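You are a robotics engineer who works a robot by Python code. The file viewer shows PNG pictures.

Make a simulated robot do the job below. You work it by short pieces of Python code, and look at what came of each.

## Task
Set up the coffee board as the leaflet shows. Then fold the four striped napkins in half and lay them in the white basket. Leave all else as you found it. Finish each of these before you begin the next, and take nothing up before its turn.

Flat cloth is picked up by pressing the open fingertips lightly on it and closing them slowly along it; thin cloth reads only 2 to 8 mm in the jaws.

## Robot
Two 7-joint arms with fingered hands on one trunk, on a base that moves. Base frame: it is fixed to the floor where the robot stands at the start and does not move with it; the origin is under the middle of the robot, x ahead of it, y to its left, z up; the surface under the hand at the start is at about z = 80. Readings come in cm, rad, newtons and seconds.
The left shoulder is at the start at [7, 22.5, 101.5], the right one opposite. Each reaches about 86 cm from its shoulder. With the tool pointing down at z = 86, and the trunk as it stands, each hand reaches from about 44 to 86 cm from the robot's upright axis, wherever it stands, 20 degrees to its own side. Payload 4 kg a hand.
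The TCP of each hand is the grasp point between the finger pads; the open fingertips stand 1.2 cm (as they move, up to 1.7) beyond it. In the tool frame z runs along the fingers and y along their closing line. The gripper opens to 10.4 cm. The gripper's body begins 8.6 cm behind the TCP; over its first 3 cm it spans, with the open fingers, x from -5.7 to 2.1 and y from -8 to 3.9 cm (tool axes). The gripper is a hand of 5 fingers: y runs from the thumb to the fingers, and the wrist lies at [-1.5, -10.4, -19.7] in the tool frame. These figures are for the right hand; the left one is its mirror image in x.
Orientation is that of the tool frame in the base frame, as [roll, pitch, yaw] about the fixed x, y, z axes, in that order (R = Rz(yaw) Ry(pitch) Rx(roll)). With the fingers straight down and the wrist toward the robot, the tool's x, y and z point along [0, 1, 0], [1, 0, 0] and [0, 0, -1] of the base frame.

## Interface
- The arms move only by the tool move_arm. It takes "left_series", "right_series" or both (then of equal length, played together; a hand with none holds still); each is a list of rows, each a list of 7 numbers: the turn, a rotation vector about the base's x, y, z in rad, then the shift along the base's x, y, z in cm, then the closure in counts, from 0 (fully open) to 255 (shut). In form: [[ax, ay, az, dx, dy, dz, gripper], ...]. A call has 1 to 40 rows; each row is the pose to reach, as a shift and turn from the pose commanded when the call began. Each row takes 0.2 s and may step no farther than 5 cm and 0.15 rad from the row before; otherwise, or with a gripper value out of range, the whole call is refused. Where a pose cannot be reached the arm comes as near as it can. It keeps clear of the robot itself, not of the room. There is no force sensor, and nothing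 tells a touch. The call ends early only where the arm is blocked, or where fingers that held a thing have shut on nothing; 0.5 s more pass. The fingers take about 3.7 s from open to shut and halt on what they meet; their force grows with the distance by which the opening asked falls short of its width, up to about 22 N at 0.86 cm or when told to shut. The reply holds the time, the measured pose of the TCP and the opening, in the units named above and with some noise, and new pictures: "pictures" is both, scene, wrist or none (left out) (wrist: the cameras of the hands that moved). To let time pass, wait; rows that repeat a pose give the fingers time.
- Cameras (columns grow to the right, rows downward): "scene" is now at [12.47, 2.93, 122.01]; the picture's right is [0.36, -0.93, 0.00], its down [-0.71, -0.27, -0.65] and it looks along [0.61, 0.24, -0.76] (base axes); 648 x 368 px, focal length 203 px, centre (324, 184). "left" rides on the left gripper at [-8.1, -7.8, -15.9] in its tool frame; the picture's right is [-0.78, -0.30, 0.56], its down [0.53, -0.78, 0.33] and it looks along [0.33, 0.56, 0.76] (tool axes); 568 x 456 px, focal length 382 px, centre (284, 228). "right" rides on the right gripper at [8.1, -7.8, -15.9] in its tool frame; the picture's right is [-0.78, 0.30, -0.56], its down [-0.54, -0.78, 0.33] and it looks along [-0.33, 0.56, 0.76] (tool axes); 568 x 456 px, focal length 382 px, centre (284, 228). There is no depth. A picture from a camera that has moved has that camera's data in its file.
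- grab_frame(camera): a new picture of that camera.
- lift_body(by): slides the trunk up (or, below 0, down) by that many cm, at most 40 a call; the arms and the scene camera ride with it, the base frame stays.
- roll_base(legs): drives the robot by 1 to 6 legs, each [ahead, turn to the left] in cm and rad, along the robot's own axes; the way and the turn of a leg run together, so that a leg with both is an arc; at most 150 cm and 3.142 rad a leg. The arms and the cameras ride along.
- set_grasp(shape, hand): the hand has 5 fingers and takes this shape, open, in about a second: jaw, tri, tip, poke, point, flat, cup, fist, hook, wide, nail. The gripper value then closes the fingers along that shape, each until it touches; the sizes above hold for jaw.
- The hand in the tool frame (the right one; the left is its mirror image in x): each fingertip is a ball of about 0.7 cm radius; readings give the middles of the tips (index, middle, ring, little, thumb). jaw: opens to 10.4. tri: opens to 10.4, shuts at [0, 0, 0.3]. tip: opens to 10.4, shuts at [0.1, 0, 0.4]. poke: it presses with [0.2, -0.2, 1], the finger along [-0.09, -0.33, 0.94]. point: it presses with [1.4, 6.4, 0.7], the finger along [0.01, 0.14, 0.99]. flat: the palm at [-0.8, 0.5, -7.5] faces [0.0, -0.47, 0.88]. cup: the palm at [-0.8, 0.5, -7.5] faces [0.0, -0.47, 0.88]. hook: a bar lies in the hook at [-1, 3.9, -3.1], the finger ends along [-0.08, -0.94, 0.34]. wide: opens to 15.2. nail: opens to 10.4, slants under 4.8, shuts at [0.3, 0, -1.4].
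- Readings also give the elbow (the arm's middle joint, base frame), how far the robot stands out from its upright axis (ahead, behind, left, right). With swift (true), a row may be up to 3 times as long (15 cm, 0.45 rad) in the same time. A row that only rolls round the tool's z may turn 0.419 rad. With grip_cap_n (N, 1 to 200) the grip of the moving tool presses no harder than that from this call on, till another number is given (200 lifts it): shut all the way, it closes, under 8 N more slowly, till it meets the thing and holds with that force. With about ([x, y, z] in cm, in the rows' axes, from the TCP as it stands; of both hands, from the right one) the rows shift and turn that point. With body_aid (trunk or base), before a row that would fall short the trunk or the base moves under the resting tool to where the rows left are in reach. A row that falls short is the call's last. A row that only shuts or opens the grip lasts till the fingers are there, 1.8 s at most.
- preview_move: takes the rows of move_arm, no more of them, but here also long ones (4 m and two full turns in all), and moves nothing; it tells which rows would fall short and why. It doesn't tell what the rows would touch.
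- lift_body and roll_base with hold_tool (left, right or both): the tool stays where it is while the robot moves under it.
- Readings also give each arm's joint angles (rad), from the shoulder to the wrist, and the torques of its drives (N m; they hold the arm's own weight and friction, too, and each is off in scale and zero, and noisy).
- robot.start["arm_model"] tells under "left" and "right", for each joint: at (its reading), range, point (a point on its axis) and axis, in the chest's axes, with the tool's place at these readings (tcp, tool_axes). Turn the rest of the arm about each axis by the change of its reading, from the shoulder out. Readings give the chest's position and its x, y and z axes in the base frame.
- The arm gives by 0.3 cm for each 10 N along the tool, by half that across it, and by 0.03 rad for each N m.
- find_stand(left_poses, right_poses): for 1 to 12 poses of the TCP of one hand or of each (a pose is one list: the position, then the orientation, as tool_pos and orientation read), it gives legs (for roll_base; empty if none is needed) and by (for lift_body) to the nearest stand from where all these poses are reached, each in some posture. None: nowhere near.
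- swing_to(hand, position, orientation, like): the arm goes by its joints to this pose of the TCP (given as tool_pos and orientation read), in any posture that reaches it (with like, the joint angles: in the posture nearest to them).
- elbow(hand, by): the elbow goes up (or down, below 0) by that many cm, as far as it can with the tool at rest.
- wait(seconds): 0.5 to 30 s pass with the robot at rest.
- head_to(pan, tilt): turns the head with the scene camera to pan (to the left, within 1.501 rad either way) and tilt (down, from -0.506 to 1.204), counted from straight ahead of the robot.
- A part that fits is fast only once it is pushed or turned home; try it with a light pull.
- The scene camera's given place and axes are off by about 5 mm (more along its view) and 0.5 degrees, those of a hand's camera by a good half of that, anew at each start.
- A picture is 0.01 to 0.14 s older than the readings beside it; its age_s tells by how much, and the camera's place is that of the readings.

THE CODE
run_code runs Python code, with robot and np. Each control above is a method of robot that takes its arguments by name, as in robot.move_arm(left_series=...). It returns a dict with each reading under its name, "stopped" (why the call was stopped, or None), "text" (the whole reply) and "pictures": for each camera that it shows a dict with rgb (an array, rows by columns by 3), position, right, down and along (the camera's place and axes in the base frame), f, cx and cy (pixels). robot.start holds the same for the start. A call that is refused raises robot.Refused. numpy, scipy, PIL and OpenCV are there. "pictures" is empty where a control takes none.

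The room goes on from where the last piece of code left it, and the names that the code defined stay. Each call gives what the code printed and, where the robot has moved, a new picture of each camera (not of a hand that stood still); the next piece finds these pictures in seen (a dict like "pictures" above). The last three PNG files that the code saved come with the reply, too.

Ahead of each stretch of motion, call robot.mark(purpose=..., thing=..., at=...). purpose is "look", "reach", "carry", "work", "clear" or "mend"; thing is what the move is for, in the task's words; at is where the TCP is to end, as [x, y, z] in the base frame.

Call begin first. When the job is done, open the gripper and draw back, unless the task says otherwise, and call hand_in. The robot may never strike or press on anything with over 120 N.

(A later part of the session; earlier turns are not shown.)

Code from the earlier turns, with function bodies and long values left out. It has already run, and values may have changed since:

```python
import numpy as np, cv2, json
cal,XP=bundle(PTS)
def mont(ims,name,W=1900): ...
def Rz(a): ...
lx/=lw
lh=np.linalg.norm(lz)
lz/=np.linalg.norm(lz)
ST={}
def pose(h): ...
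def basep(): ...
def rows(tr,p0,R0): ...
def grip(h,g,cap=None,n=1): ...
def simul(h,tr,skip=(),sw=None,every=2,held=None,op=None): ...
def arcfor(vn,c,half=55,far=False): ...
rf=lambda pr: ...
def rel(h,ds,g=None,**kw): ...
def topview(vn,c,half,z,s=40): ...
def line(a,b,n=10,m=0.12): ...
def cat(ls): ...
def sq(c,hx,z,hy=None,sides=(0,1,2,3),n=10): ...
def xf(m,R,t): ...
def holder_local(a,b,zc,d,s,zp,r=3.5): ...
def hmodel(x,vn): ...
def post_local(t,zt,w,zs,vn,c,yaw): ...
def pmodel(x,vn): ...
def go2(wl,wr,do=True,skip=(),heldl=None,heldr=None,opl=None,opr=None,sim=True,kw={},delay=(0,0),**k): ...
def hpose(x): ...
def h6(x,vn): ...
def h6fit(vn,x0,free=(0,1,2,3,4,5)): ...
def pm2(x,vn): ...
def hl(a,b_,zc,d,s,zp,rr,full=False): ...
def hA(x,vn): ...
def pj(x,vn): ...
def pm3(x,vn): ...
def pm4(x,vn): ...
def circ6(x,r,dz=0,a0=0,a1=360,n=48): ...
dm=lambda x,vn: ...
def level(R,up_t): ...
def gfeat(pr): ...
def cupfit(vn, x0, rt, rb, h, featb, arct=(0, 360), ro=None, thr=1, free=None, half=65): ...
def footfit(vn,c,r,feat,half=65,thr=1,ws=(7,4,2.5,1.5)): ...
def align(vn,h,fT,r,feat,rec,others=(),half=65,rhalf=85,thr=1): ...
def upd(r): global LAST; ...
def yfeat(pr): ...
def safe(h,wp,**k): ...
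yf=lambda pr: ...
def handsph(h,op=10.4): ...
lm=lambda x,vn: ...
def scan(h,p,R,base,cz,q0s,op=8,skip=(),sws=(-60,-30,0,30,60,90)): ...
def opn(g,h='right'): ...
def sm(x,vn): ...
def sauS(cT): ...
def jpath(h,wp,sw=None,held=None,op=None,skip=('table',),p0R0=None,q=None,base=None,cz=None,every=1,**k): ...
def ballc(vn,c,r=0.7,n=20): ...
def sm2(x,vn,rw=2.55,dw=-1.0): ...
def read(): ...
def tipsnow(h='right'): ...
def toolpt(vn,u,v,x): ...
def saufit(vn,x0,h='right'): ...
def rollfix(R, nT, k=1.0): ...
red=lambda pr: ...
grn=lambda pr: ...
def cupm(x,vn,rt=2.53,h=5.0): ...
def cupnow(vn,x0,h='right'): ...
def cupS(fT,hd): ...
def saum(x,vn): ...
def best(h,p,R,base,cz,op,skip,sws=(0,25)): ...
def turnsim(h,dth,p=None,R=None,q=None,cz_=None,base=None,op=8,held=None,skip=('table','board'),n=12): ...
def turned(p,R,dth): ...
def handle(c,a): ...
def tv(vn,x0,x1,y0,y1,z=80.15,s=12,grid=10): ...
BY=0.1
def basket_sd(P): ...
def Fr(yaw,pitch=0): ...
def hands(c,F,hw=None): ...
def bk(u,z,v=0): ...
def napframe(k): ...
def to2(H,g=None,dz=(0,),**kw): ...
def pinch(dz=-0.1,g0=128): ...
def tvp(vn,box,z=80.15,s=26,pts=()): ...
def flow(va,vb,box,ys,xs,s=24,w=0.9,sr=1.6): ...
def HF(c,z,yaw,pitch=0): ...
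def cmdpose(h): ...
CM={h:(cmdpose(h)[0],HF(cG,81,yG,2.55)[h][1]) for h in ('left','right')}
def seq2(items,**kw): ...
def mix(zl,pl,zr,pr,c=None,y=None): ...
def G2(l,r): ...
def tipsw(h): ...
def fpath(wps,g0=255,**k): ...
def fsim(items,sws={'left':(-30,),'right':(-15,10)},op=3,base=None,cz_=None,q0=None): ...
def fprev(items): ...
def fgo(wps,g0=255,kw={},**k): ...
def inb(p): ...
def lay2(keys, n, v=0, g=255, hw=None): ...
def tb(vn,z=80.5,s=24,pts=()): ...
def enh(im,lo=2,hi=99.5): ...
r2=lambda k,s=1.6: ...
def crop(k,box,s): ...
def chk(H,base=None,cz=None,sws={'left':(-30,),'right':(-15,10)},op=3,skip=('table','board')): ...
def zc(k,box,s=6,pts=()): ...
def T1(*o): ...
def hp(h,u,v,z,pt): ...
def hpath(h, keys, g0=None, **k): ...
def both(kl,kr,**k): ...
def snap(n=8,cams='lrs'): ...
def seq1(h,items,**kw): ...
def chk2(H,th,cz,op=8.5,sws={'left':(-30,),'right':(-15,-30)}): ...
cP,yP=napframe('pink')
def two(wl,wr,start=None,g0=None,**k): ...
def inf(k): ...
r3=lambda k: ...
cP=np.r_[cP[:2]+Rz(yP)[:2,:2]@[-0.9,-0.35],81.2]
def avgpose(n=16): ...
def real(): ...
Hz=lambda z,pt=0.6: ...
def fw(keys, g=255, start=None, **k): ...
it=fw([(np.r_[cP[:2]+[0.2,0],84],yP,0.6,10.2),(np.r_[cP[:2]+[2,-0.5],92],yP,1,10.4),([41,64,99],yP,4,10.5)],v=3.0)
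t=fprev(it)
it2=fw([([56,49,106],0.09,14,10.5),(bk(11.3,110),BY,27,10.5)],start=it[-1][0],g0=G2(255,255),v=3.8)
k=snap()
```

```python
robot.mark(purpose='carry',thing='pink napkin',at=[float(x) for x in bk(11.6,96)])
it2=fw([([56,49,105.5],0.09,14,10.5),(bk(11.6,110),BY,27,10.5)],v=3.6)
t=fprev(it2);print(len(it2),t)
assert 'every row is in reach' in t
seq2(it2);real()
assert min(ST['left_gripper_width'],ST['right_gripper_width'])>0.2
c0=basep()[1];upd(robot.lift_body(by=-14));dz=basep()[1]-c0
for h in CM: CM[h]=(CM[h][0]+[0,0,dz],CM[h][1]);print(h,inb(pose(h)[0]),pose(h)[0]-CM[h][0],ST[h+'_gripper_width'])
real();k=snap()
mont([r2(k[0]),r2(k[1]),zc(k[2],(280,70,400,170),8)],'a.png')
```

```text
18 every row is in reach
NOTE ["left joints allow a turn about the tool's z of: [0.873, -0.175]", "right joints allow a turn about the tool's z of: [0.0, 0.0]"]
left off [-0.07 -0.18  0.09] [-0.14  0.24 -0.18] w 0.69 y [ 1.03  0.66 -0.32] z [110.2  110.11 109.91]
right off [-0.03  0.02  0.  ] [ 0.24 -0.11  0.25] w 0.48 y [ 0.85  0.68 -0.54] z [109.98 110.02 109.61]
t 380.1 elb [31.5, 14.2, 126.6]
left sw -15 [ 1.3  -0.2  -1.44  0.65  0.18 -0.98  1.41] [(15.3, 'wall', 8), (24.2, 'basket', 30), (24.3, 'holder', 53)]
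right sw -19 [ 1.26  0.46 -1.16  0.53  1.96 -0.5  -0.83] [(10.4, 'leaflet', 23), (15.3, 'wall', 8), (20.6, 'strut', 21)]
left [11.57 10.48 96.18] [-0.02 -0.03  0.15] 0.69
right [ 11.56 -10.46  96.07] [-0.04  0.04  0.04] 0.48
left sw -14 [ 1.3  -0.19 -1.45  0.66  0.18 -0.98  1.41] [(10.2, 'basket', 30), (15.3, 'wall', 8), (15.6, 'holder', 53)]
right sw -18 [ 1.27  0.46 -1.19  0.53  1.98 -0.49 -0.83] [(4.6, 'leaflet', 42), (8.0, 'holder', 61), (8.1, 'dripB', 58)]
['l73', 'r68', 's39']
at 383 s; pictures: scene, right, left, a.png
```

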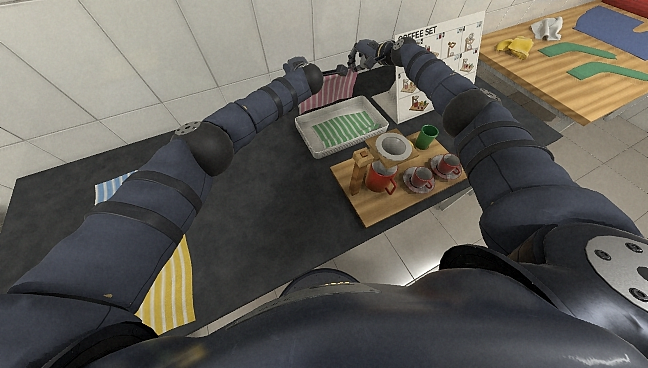

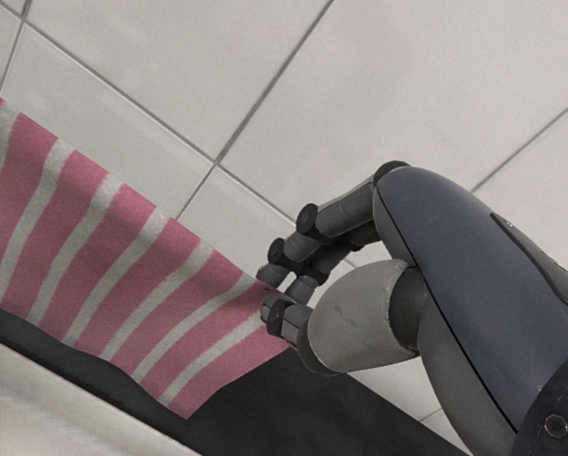

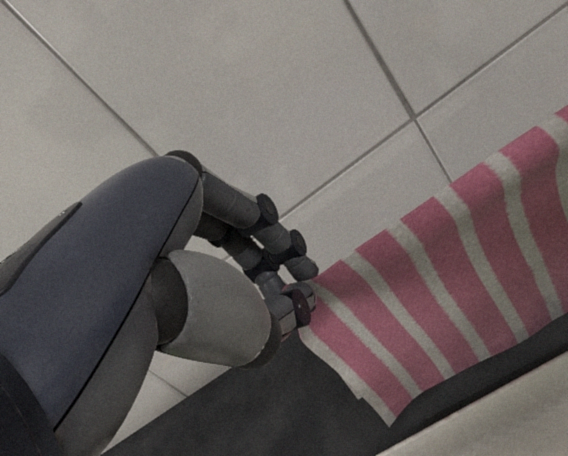

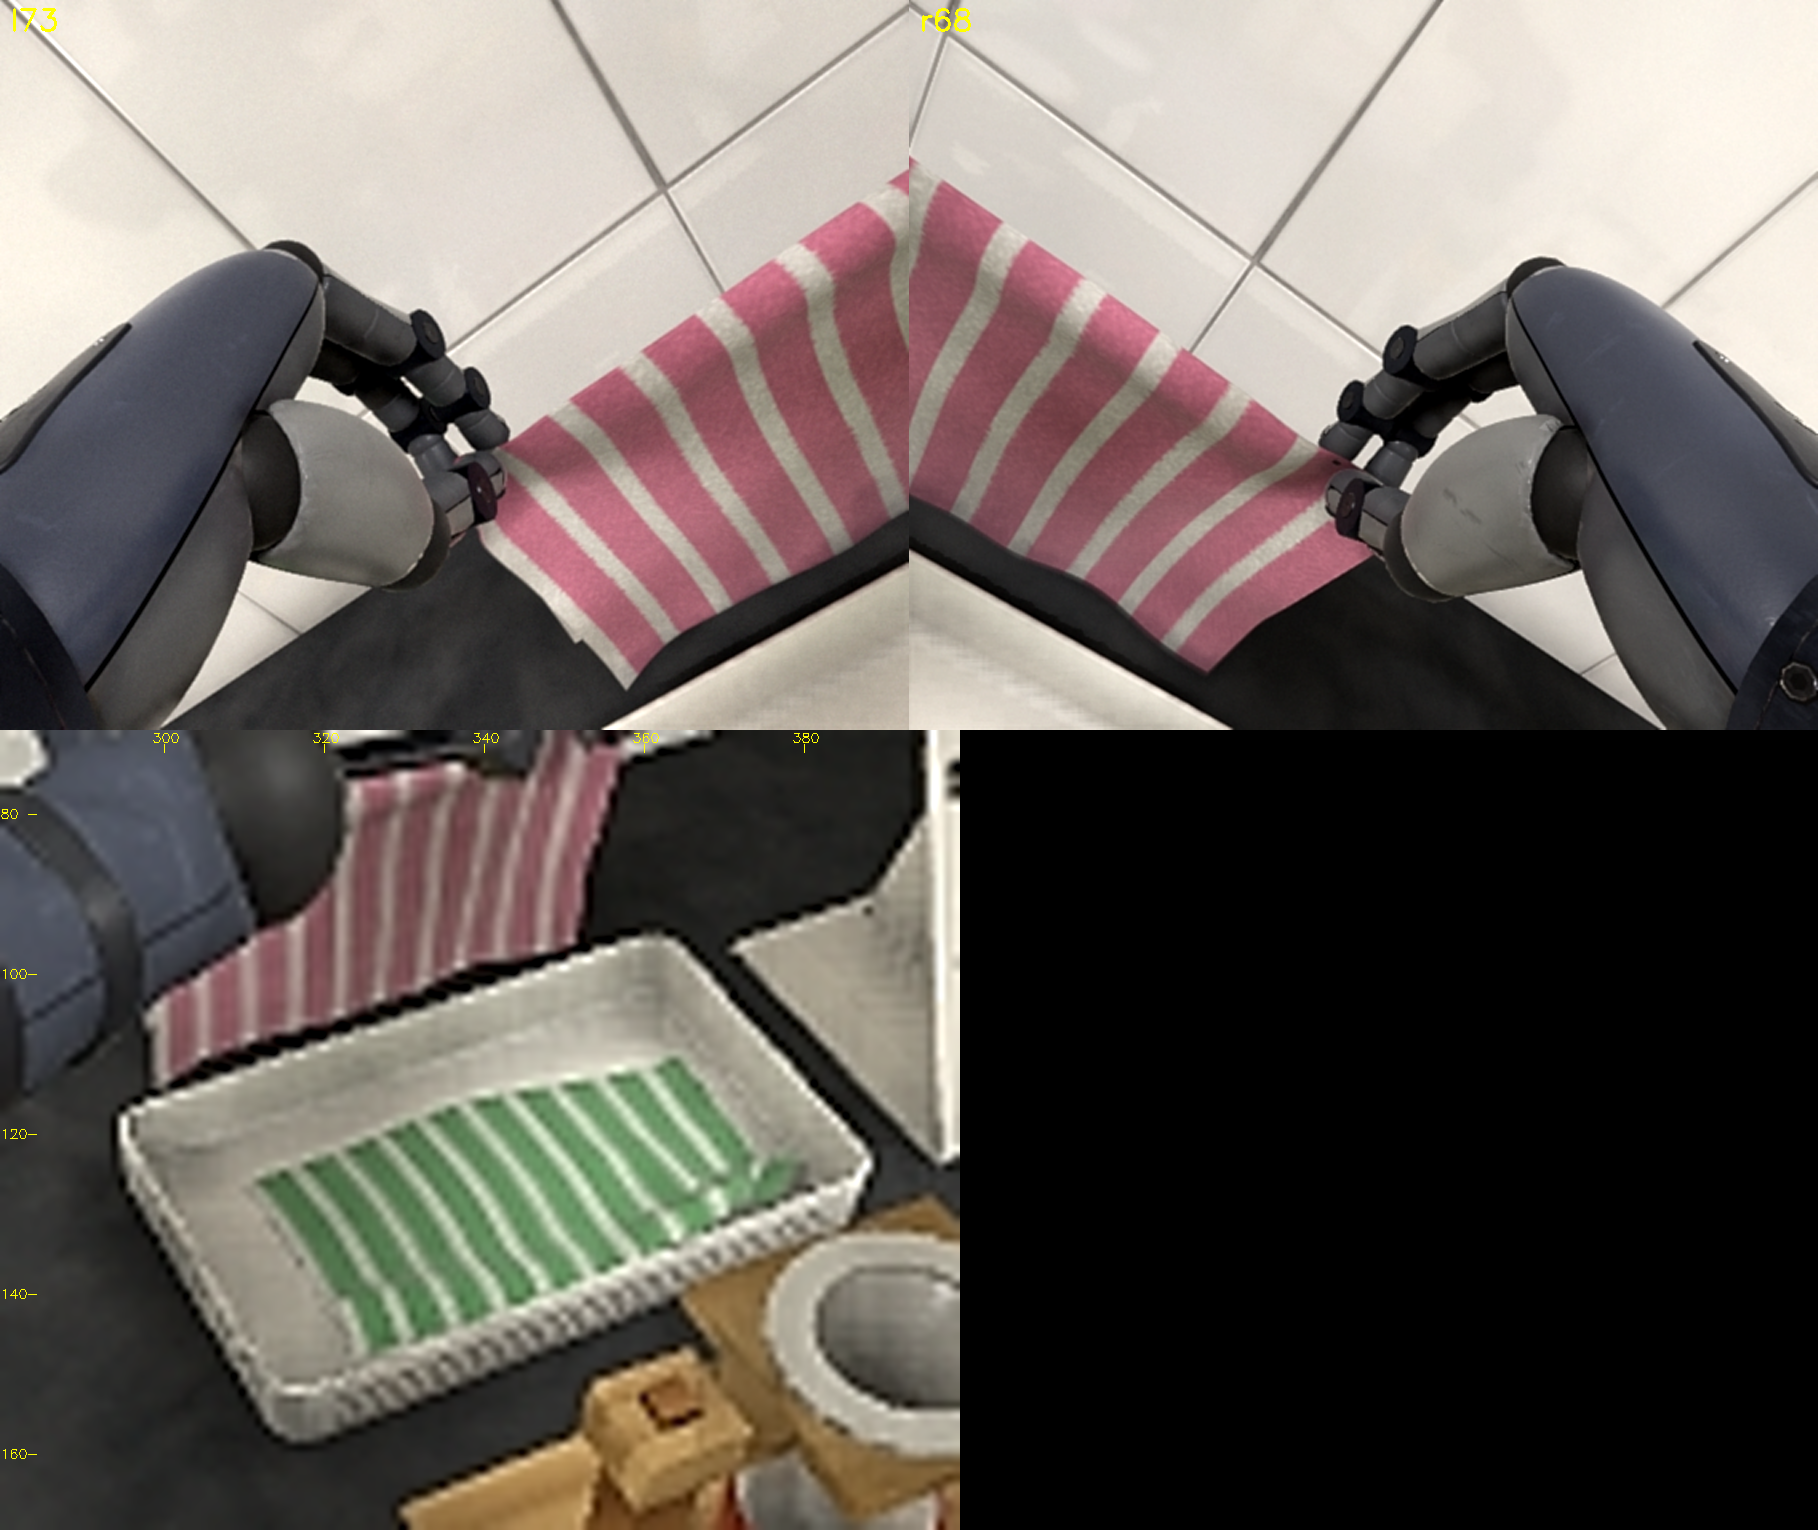

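```python
print('L near',T1(('l73',391,431),('s39',298.6,114)))
print('L far',T1(('l73',360,401),('s39',297.5,106.5)))
print('R near',T1(('r68',188,420),('s39',351.5,96)))
def lw(keys,v=0,g=255,hw=10.5,**k): return fw([(bk(u,z,v),BY,pt,hw) for u,z,pt in keys],g=g,**k)
it=lw([(8.5,93.6,25),(4,90.6,21),(0,87.9,16)],w=0.06) if False else fw([(bk(u,z,0),BY,pt,10.5) for u,z,pt in [(8.5,93.6,25),(4,90.6,21),(0,87.9,16),(-4,85,9)]],v=1.7,w=0.06)
fsim(it,sws={'left':(-15,-30),'right':(-15,-30)})
```

```text
L near (array([12.02, 12.85, 82.72]), np.float64(5.6))
L far (array([12.42, 12.89, 86.2 ]), np.float64(3.7))
R near (array([ 12.43, -11.99,  82.84]), np.float64(2.7))
Traceback (most recent call last):
  File "code187", line 6, in <module>
    fsim(it,sws={'left':(-15,-30),'right':(-15,-30)})
    ~~~~^^^^^^^^^^^^^^^^^^^^^^^^^^^^^^^^^^^^^^^^^^^^^
  File "code149", line 11, in fsim
    q,e,s=ik(h,*H[h],b_,c_,sw,q);em=max(em,e);q4.append(q[3]);w+=[c+(i,) for c in clear(armsph(h,q,[b_[0],b_[1],c_],b_[2],op),('table','board'),3)]
                                                                                  ~~~~~^^^^^^^^^^^^^^^^^^^^^^^^^^^^^^^^^^^^^^^^^^^^^^^^^^^^^^^^^^^
  File "code10", line 42, in clear
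    d=f(sp[:,:3])-sp[:,3];o.append((round(float(d.min()),1),k,int(d.argmin())))
      ~^^^^^^^^^^
  File "code10", line 32, in <lambda>
    'leaflet':lambda P:sd_box(P,XP['lBL']+lx*lw/2+lz*lh/2,[lw/2,0.4,lh/2],np.stack([lx,np.cross(lz,lx),lz],1)),
                                          ~~^~~
TypeError: unsupported operand type(s) for *: 'float' and 'function'
at 383 s; pictures: none, as the robot has not moved
```

```python
import linecache
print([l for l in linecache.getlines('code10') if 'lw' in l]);print({k:v for k,v in XP.items() if k.startswith('l')},lh,lx,lz)
```

```text
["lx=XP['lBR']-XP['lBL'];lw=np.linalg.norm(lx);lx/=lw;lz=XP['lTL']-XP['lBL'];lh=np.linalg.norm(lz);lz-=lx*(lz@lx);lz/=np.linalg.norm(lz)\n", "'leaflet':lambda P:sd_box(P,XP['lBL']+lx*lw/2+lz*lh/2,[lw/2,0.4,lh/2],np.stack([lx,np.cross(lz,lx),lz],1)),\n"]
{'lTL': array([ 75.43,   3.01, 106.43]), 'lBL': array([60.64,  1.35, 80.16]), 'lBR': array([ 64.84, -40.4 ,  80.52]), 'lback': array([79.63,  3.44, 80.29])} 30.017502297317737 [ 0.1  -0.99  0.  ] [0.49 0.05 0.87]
at 383 s; pictures: none, as the robot has not moved
```

```python
lw=float(np.linalg.norm(XP['lBR']-XP['lBL']))
def layp(keys,vv=0,g=255,hw=10.5,**k): return fw([(bk(u,z,vv),BY,pt,hw) for u,z,pt in keys],g=g,**k)
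itall=layp([(8.3,93.8,25),(4,90.8,21),(0,88,16),(-4,85,9)],v=1.7,w=0.06)
fsim(itall,sws={'left':(-15,-30),'right':(-15,-30)})
it=layp([(8.3,93.8,25),(4,90.8,21),(0.5,88.3,16)],v=1.7,w=0.06);t=fprev(it);print(len(it),t)
assert 'every row is in reach' in t
robot.mark(purpose='carry',thing='pink napkin',at=[float(x) for x in bk(-4,85)])
seq2(it);real();k=snap()
mont([r2(k[0]),r2(k[1]),zc(k[2],(280,70,400,170),8)],'a.png')
```

```text
left -15 n 13 err 0.0 q4 0.69 1.1 [(2.3, 'basket', 29, 12), (4.5, 'holder', 47, 12), (5.2, 'dripB', 47, 12), (14.0, 'post', 52, 2)]
left -30 n 13 err 0.0 q4 0.68 1.1 [(2.3, 'basket', 29, 12), (4.5, 'holder', 47, 12), (5.2, 'dripB', 47, 12), (11.7, 'post', 52, 4)]
right -15 n 13 err 0.0 q4 0.58 1.18 [(2.3, 'basket', 29, 12), (4.6, 'holder', 47, 12), (4.6, 'leaflet', 42, 0), (8.1, 'dripB', 57, 2)]
right -30 n 13 err 0.0 q4 0.58 1.18 [(2.3, 'basket', 29, 12), (4.6, 'holder', 47, 12), (4.6, 'leaflet', 42, 0), (6.3, 'dripB', 57, 4)]
10 every row is in reach
NOTE ["left joints allow a turn about the tool's z of: [1.047, -0.524]", "right joints allow a turn about the tool's z of: [0.0, 0.0]"]
left off [-0.02 -0.09 -0.05] [-0.11  0.09 -0.24] w 0.69 y [ 1.03  0.66 -0.32] z [88.18 88.11 88.13]
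right off [-0.03 -0.   -0.02] [ 0.06 -0.31 -0.04] w 0.48 y [ 0.85  0.68 -0.63] z [88.1  88.15 87.99]
t 385.4 elb [23.7, 5.9, 113.0]
left sw -20 [ 1.14 -0.1  -1.46  1.04  0.21 -1.24  1.49] [(5.3, 'basket', 30), (7.4, 'holder', 47), (8.0, 'dripB', 47)]
right sw 3 [ 1.22  0.81 -1.51  1.09  1.73 -0.38 -0.28] [(5.3, 'basket', 30), (5.3, 'leaflet', 39), (7.4, 'holder', 47)]
['l74', 'r69', 's40']
at 385 s; pictures: scene, right, left, a.png
```

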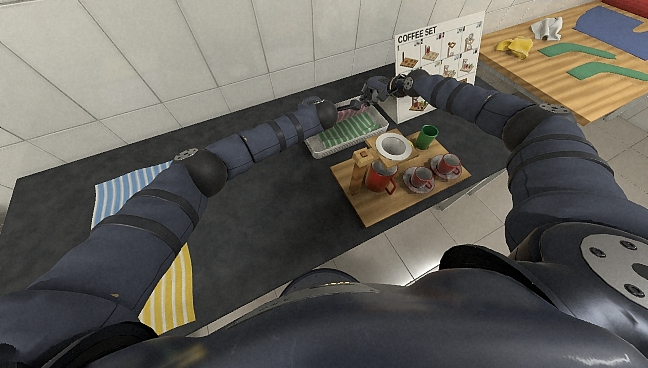

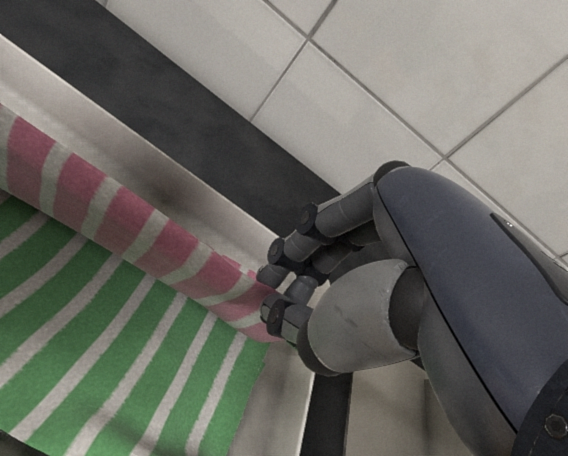

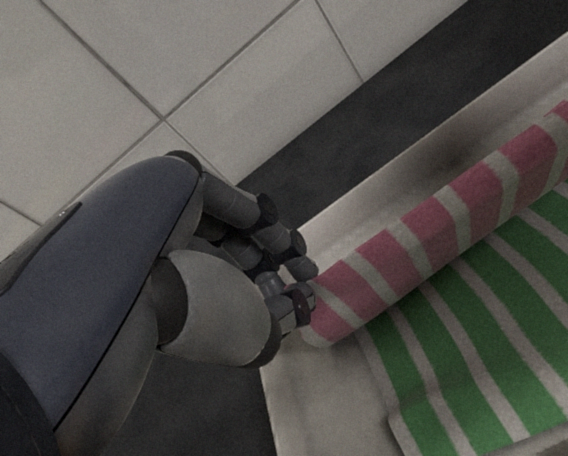

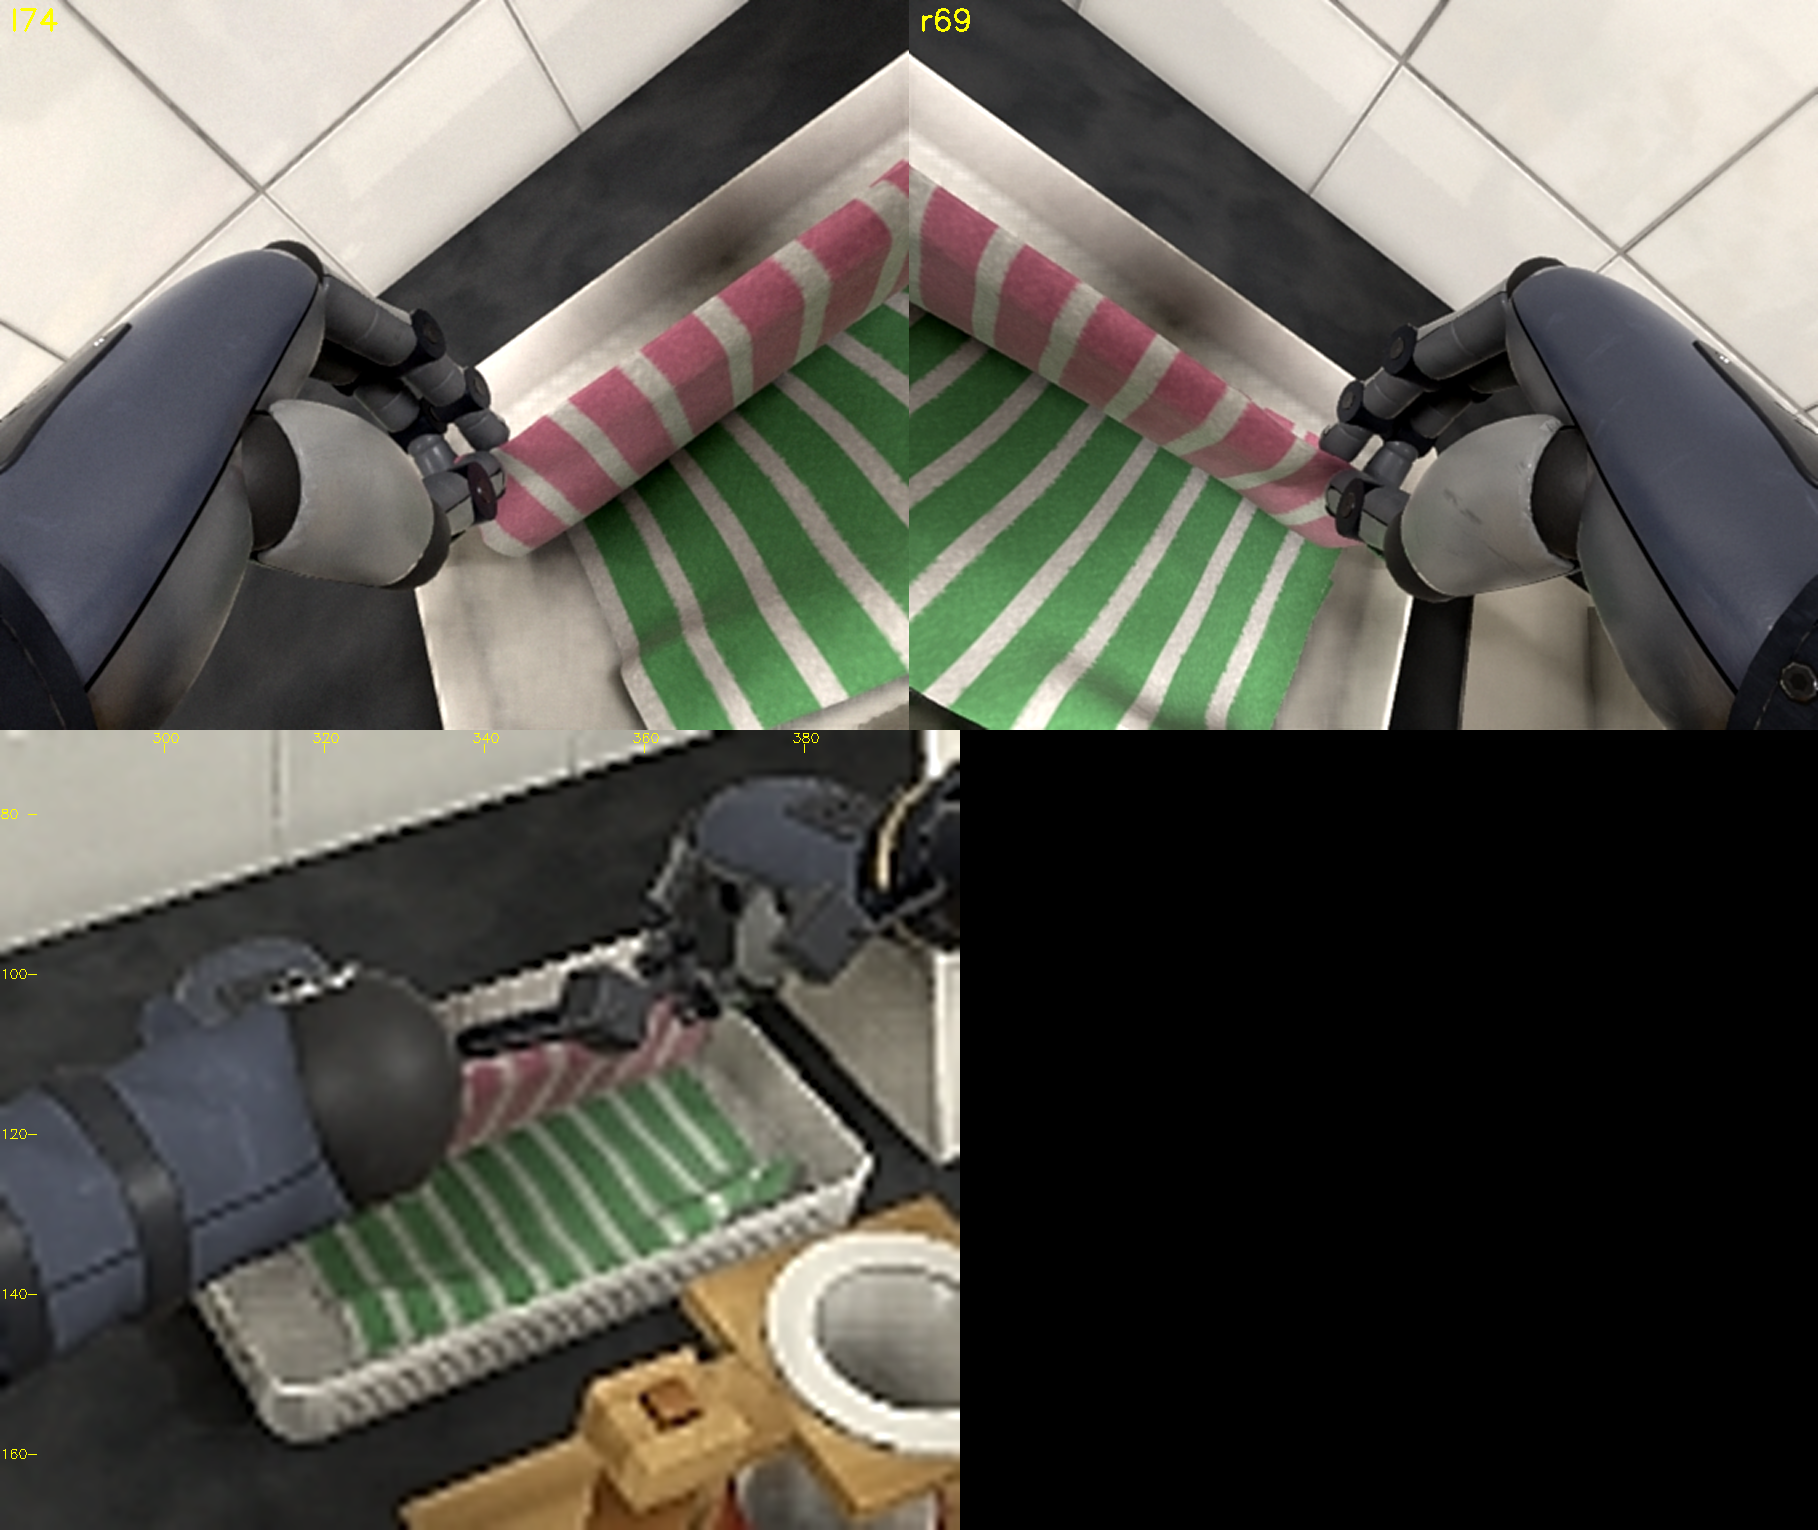

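```python
it=layp([(-4,84.7,9)],vv=-0.5,v=1.5,w=0.06);t=fprev(it);print(len(it),t)
assert 'every row is in reach' in t
seq2(it);real();k=snap()
mont([r2(k[0]),r2(k[1]),tb(k[0],z=80.8),tb(k[1],z=80.8)],'a.png')
```

```text
6 every row is in reach
NOTE ["left joints allow a turn about the tool's z of: [1.047, -0.349]", "right joints allow a turn about the tool's z of: [0.0, 0.0]"]
left off [-0.   -0.14 -0.03] [-0.13 -0.17 -0.26] w 0.69 y [ 1.03  0.66 -0.32] z [84.48 84.43 84.6 ]
right off [-0.08 -0.07 -0.03] [ 0.   -0.23 -0.12] w 0.48 y [ 0.85  0.68 -0.63] z [84.39 84.44 84.45]
t 386.8 elb [21.9, 4.6, 113.0]
left sw -18 [ 1.12 -0.11 -1.52  1.07  0.32 -1.26  1.54] [(2.1, 'basket', 29), (4.3, 'holder', 47), (4.9, 'dripB', 47)]
right sw 6 [ 1.21  0.88 -1.57  1.17  1.68 -0.43 -0.19] [(2.1, 'basket', 29), (4.5, 'holder', 47), (4.7, 'leaflet', 18)]
['l75', 'r70', 's41']
at 387 s; pictures: scene, right, left, a.png
```

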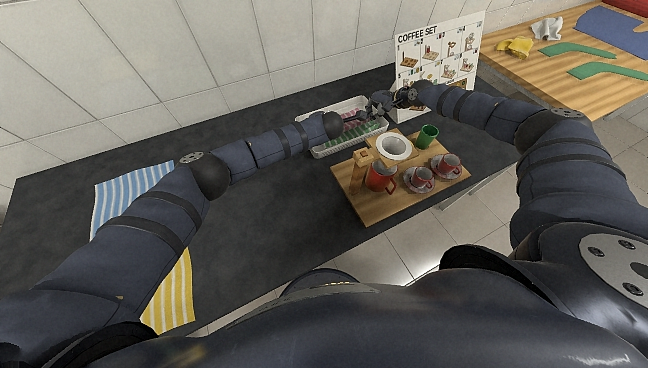

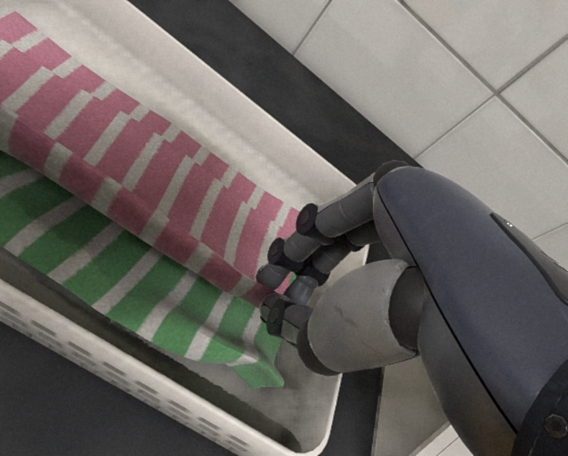

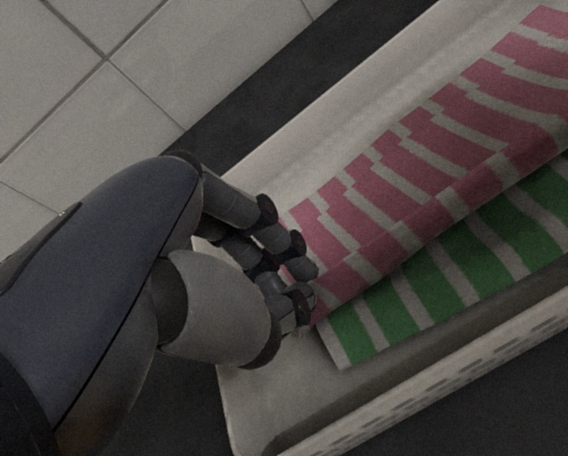

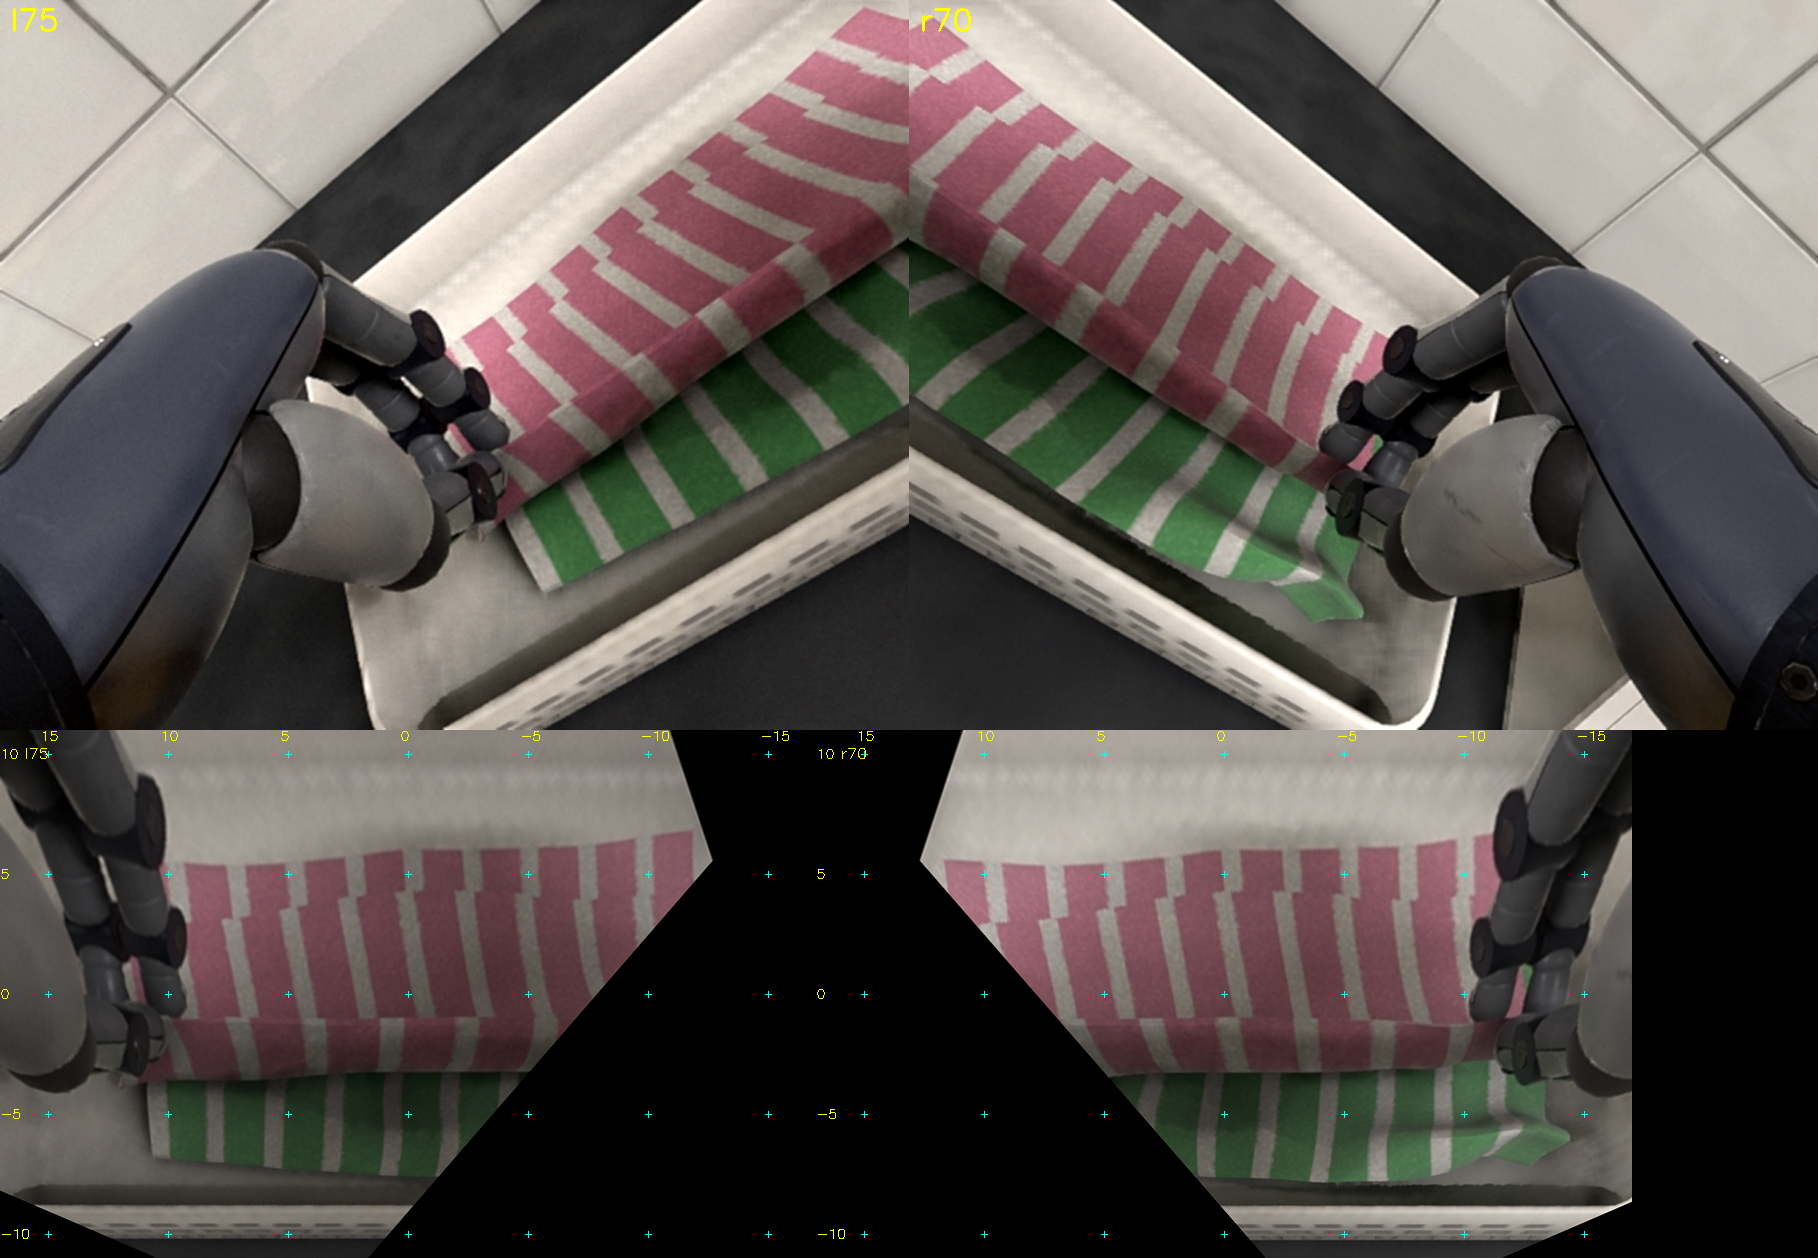

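```python
robot.mark(purpose='clear',thing='pink napkin',at=[float(x) for x in bk(-3.5,91)])
H0={h:CM[h] for h in CM}
it=[(H0,200)]+fw([(bk(-4.6,87,-0.5),BY,7,10.5),(bk(-3.5,92,0),BY,2,10.5)],g=200,g0=G2(200,200),v=2.6,w=0.06)
t=fprev(it);print(len(it),t)
assert 'every row is in reach' in t
seq2(it);k=snap(12)
mont([r2(k[0]),r2(k[1]),tb(k[0],z=81.2),tb(k[1],z=81.2)],'a.png');mont([zc(k[2],(285,85,400,165),10)],'b.png')
```

```text
6 every row is in reach
NOTE ["left joints allow a turn about the tool's z of: [1.92, -0.524]", "right joints allow a turn about the tool's z of: [2.269, -0.873]"]
left off [ 0.05 -0.05  0.04] [-0.02  0.07 -0.24] w 2.19 y [ 1.76  1.91 -1.94] z [91.77 91.7  91.68]
right off [-0.01 -0.06  0.02] [-0.02 -0.34 -0.23] w 2.35 y [ 1.77  1.89 -2.04] z [91.8  91.62 91.66]
t 389.5 elb [23.3, 4.7, 116.8]
['l76', 'r71', 's42']
at 390 s; pictures: scene, right, left, a.png, b.png
```

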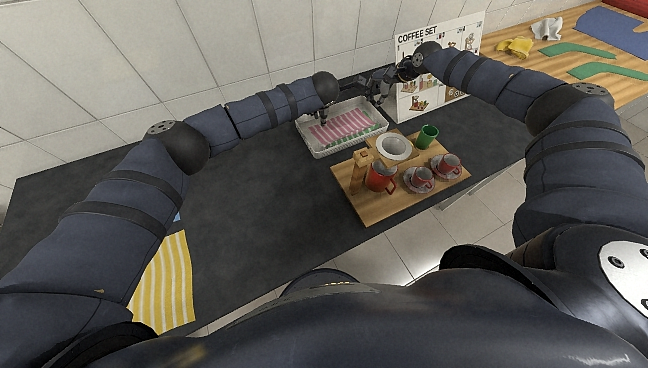

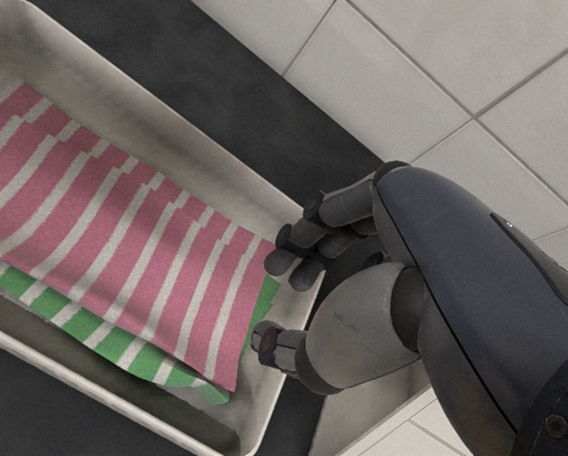

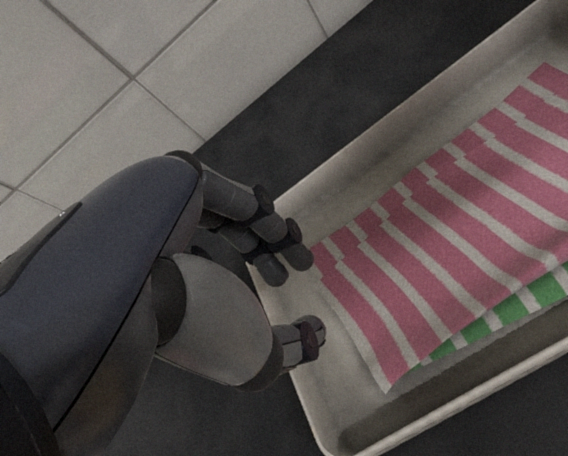

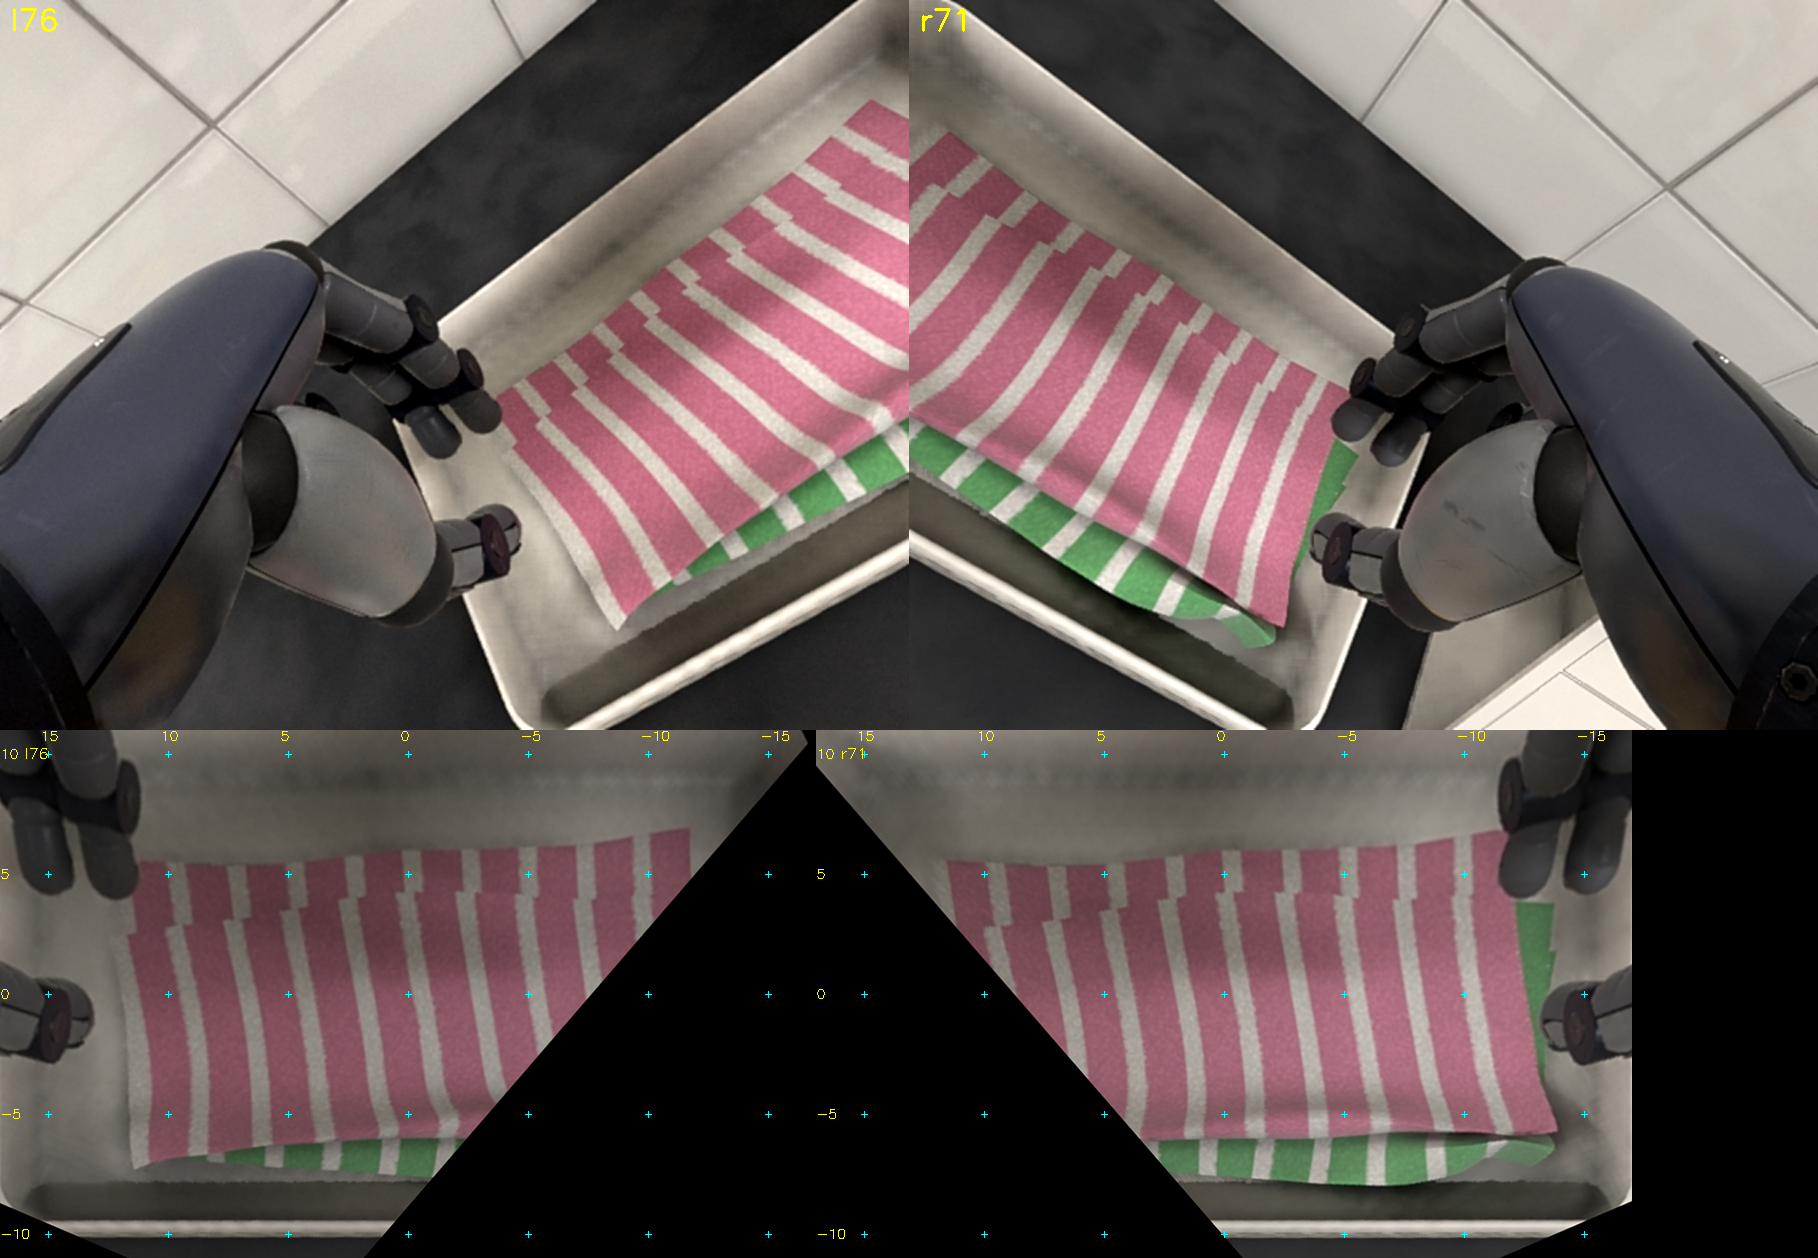

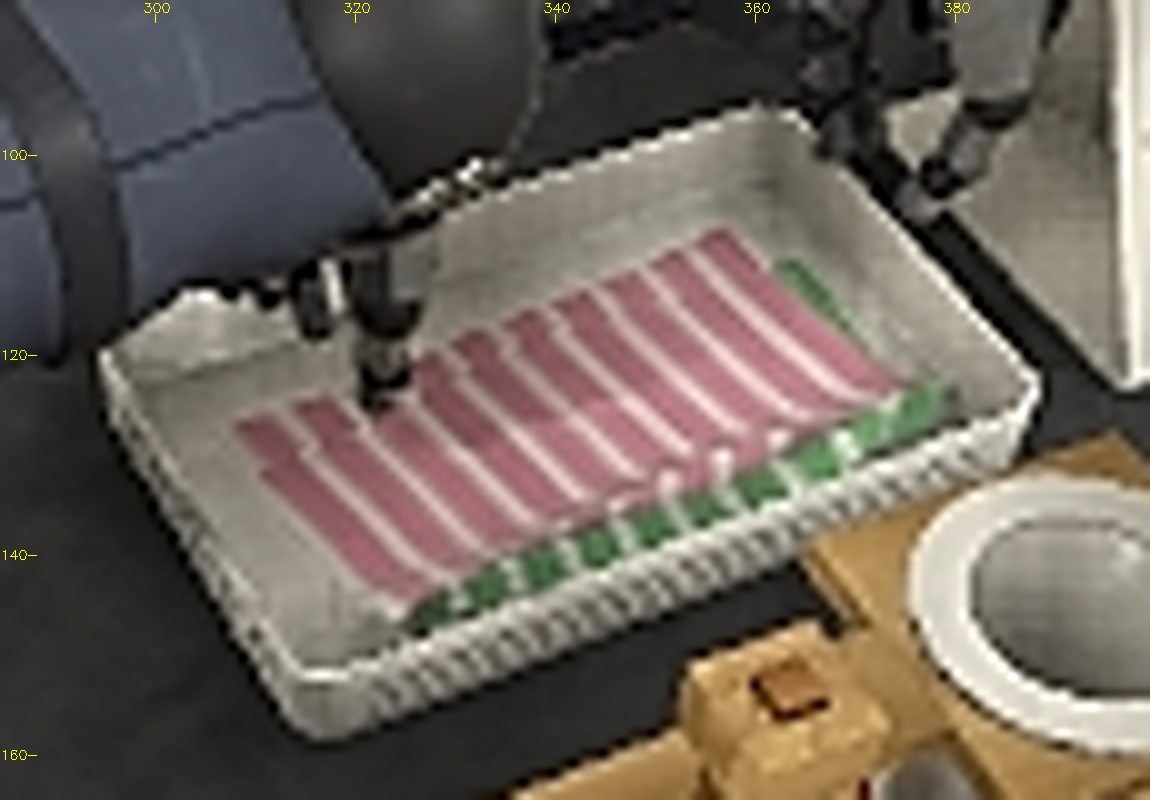

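```python
cB,yB=napframe('blue');cY,yY=napframe('yellow')
mont([tvp('s35',(43,79,82,118),s=24,pts=[hands(cB,Fr(yB),10.2)[h][0] for h in CM]),tvp('s38',(14,50,78,114),s=24,pts=[hands(cY,Fr(yY),10.2)[h][0] for h in CM])],'a.png')
b_,c_=basep();print(b_,c_)
cB2=np.r_[cB[:2]+Rz(yB)[:2,:2]@[-2.05,-0.35],81.2]
for th in (0.3,0.35,0.4,0.45,0.5): print(th,chk2(hands(cB2,Fr(yB),10.2),th,c_,sws={'left':(-20,),'right':(-15,)}))
for h in CM: turnsim(h,0.57,op=3)
```

```text
(1.24, 54.95, -0.1548238330424703) 121.04
0.3 l-20(-20) e0.0 q4 0.80 m0.76j3 23.9wall | r-15(-15) e0.0 q4 0.56 m0.07j1 14.1holder
0.35 l-20(-20) e0.0 q4 0.70 m0.67j3 23.9wall | r-15(-15) e0.0 q4 0.69 m0.17j1 13.2holder
0.4 l-20(-20) e0.0 q4 0.59 m0.56j3 23.9wall | r-15(-15) e0.0 q4 0.80 m0.27j1 12.6holder
0.45 l-20(-20) e0.0 q4 0.43 m0.39j3 23.9wall | r-15(-15) e0.0 q4 0.90 m0.36j1 12.2holder
0.5 l-20(-20) e0.2 q4 0.13 m0.09j3 24.1wall | r-15(-15) e0.0 q4 0.98 m0.44j1 12.0holder
turn left [(7.0, 'basket', 11, np.float64(0.05)), (10.7, 'holder', 47, np.float64(0.0)), (11.0, 'dripB', 47, np.float64(0.0)), (14.7, 'post', 46, np.float64(0.1))]
turn right [(5.4, 'leaflet', 18, np.float64(0.0)), (6.9, 'basket', 11, np.float64(0.26)), (10.3, 'holder', 56, np.float64(0.26)), (10.8, 'post', 63, np.float64(0.57))]
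at 390 s; pictures: a.png
```

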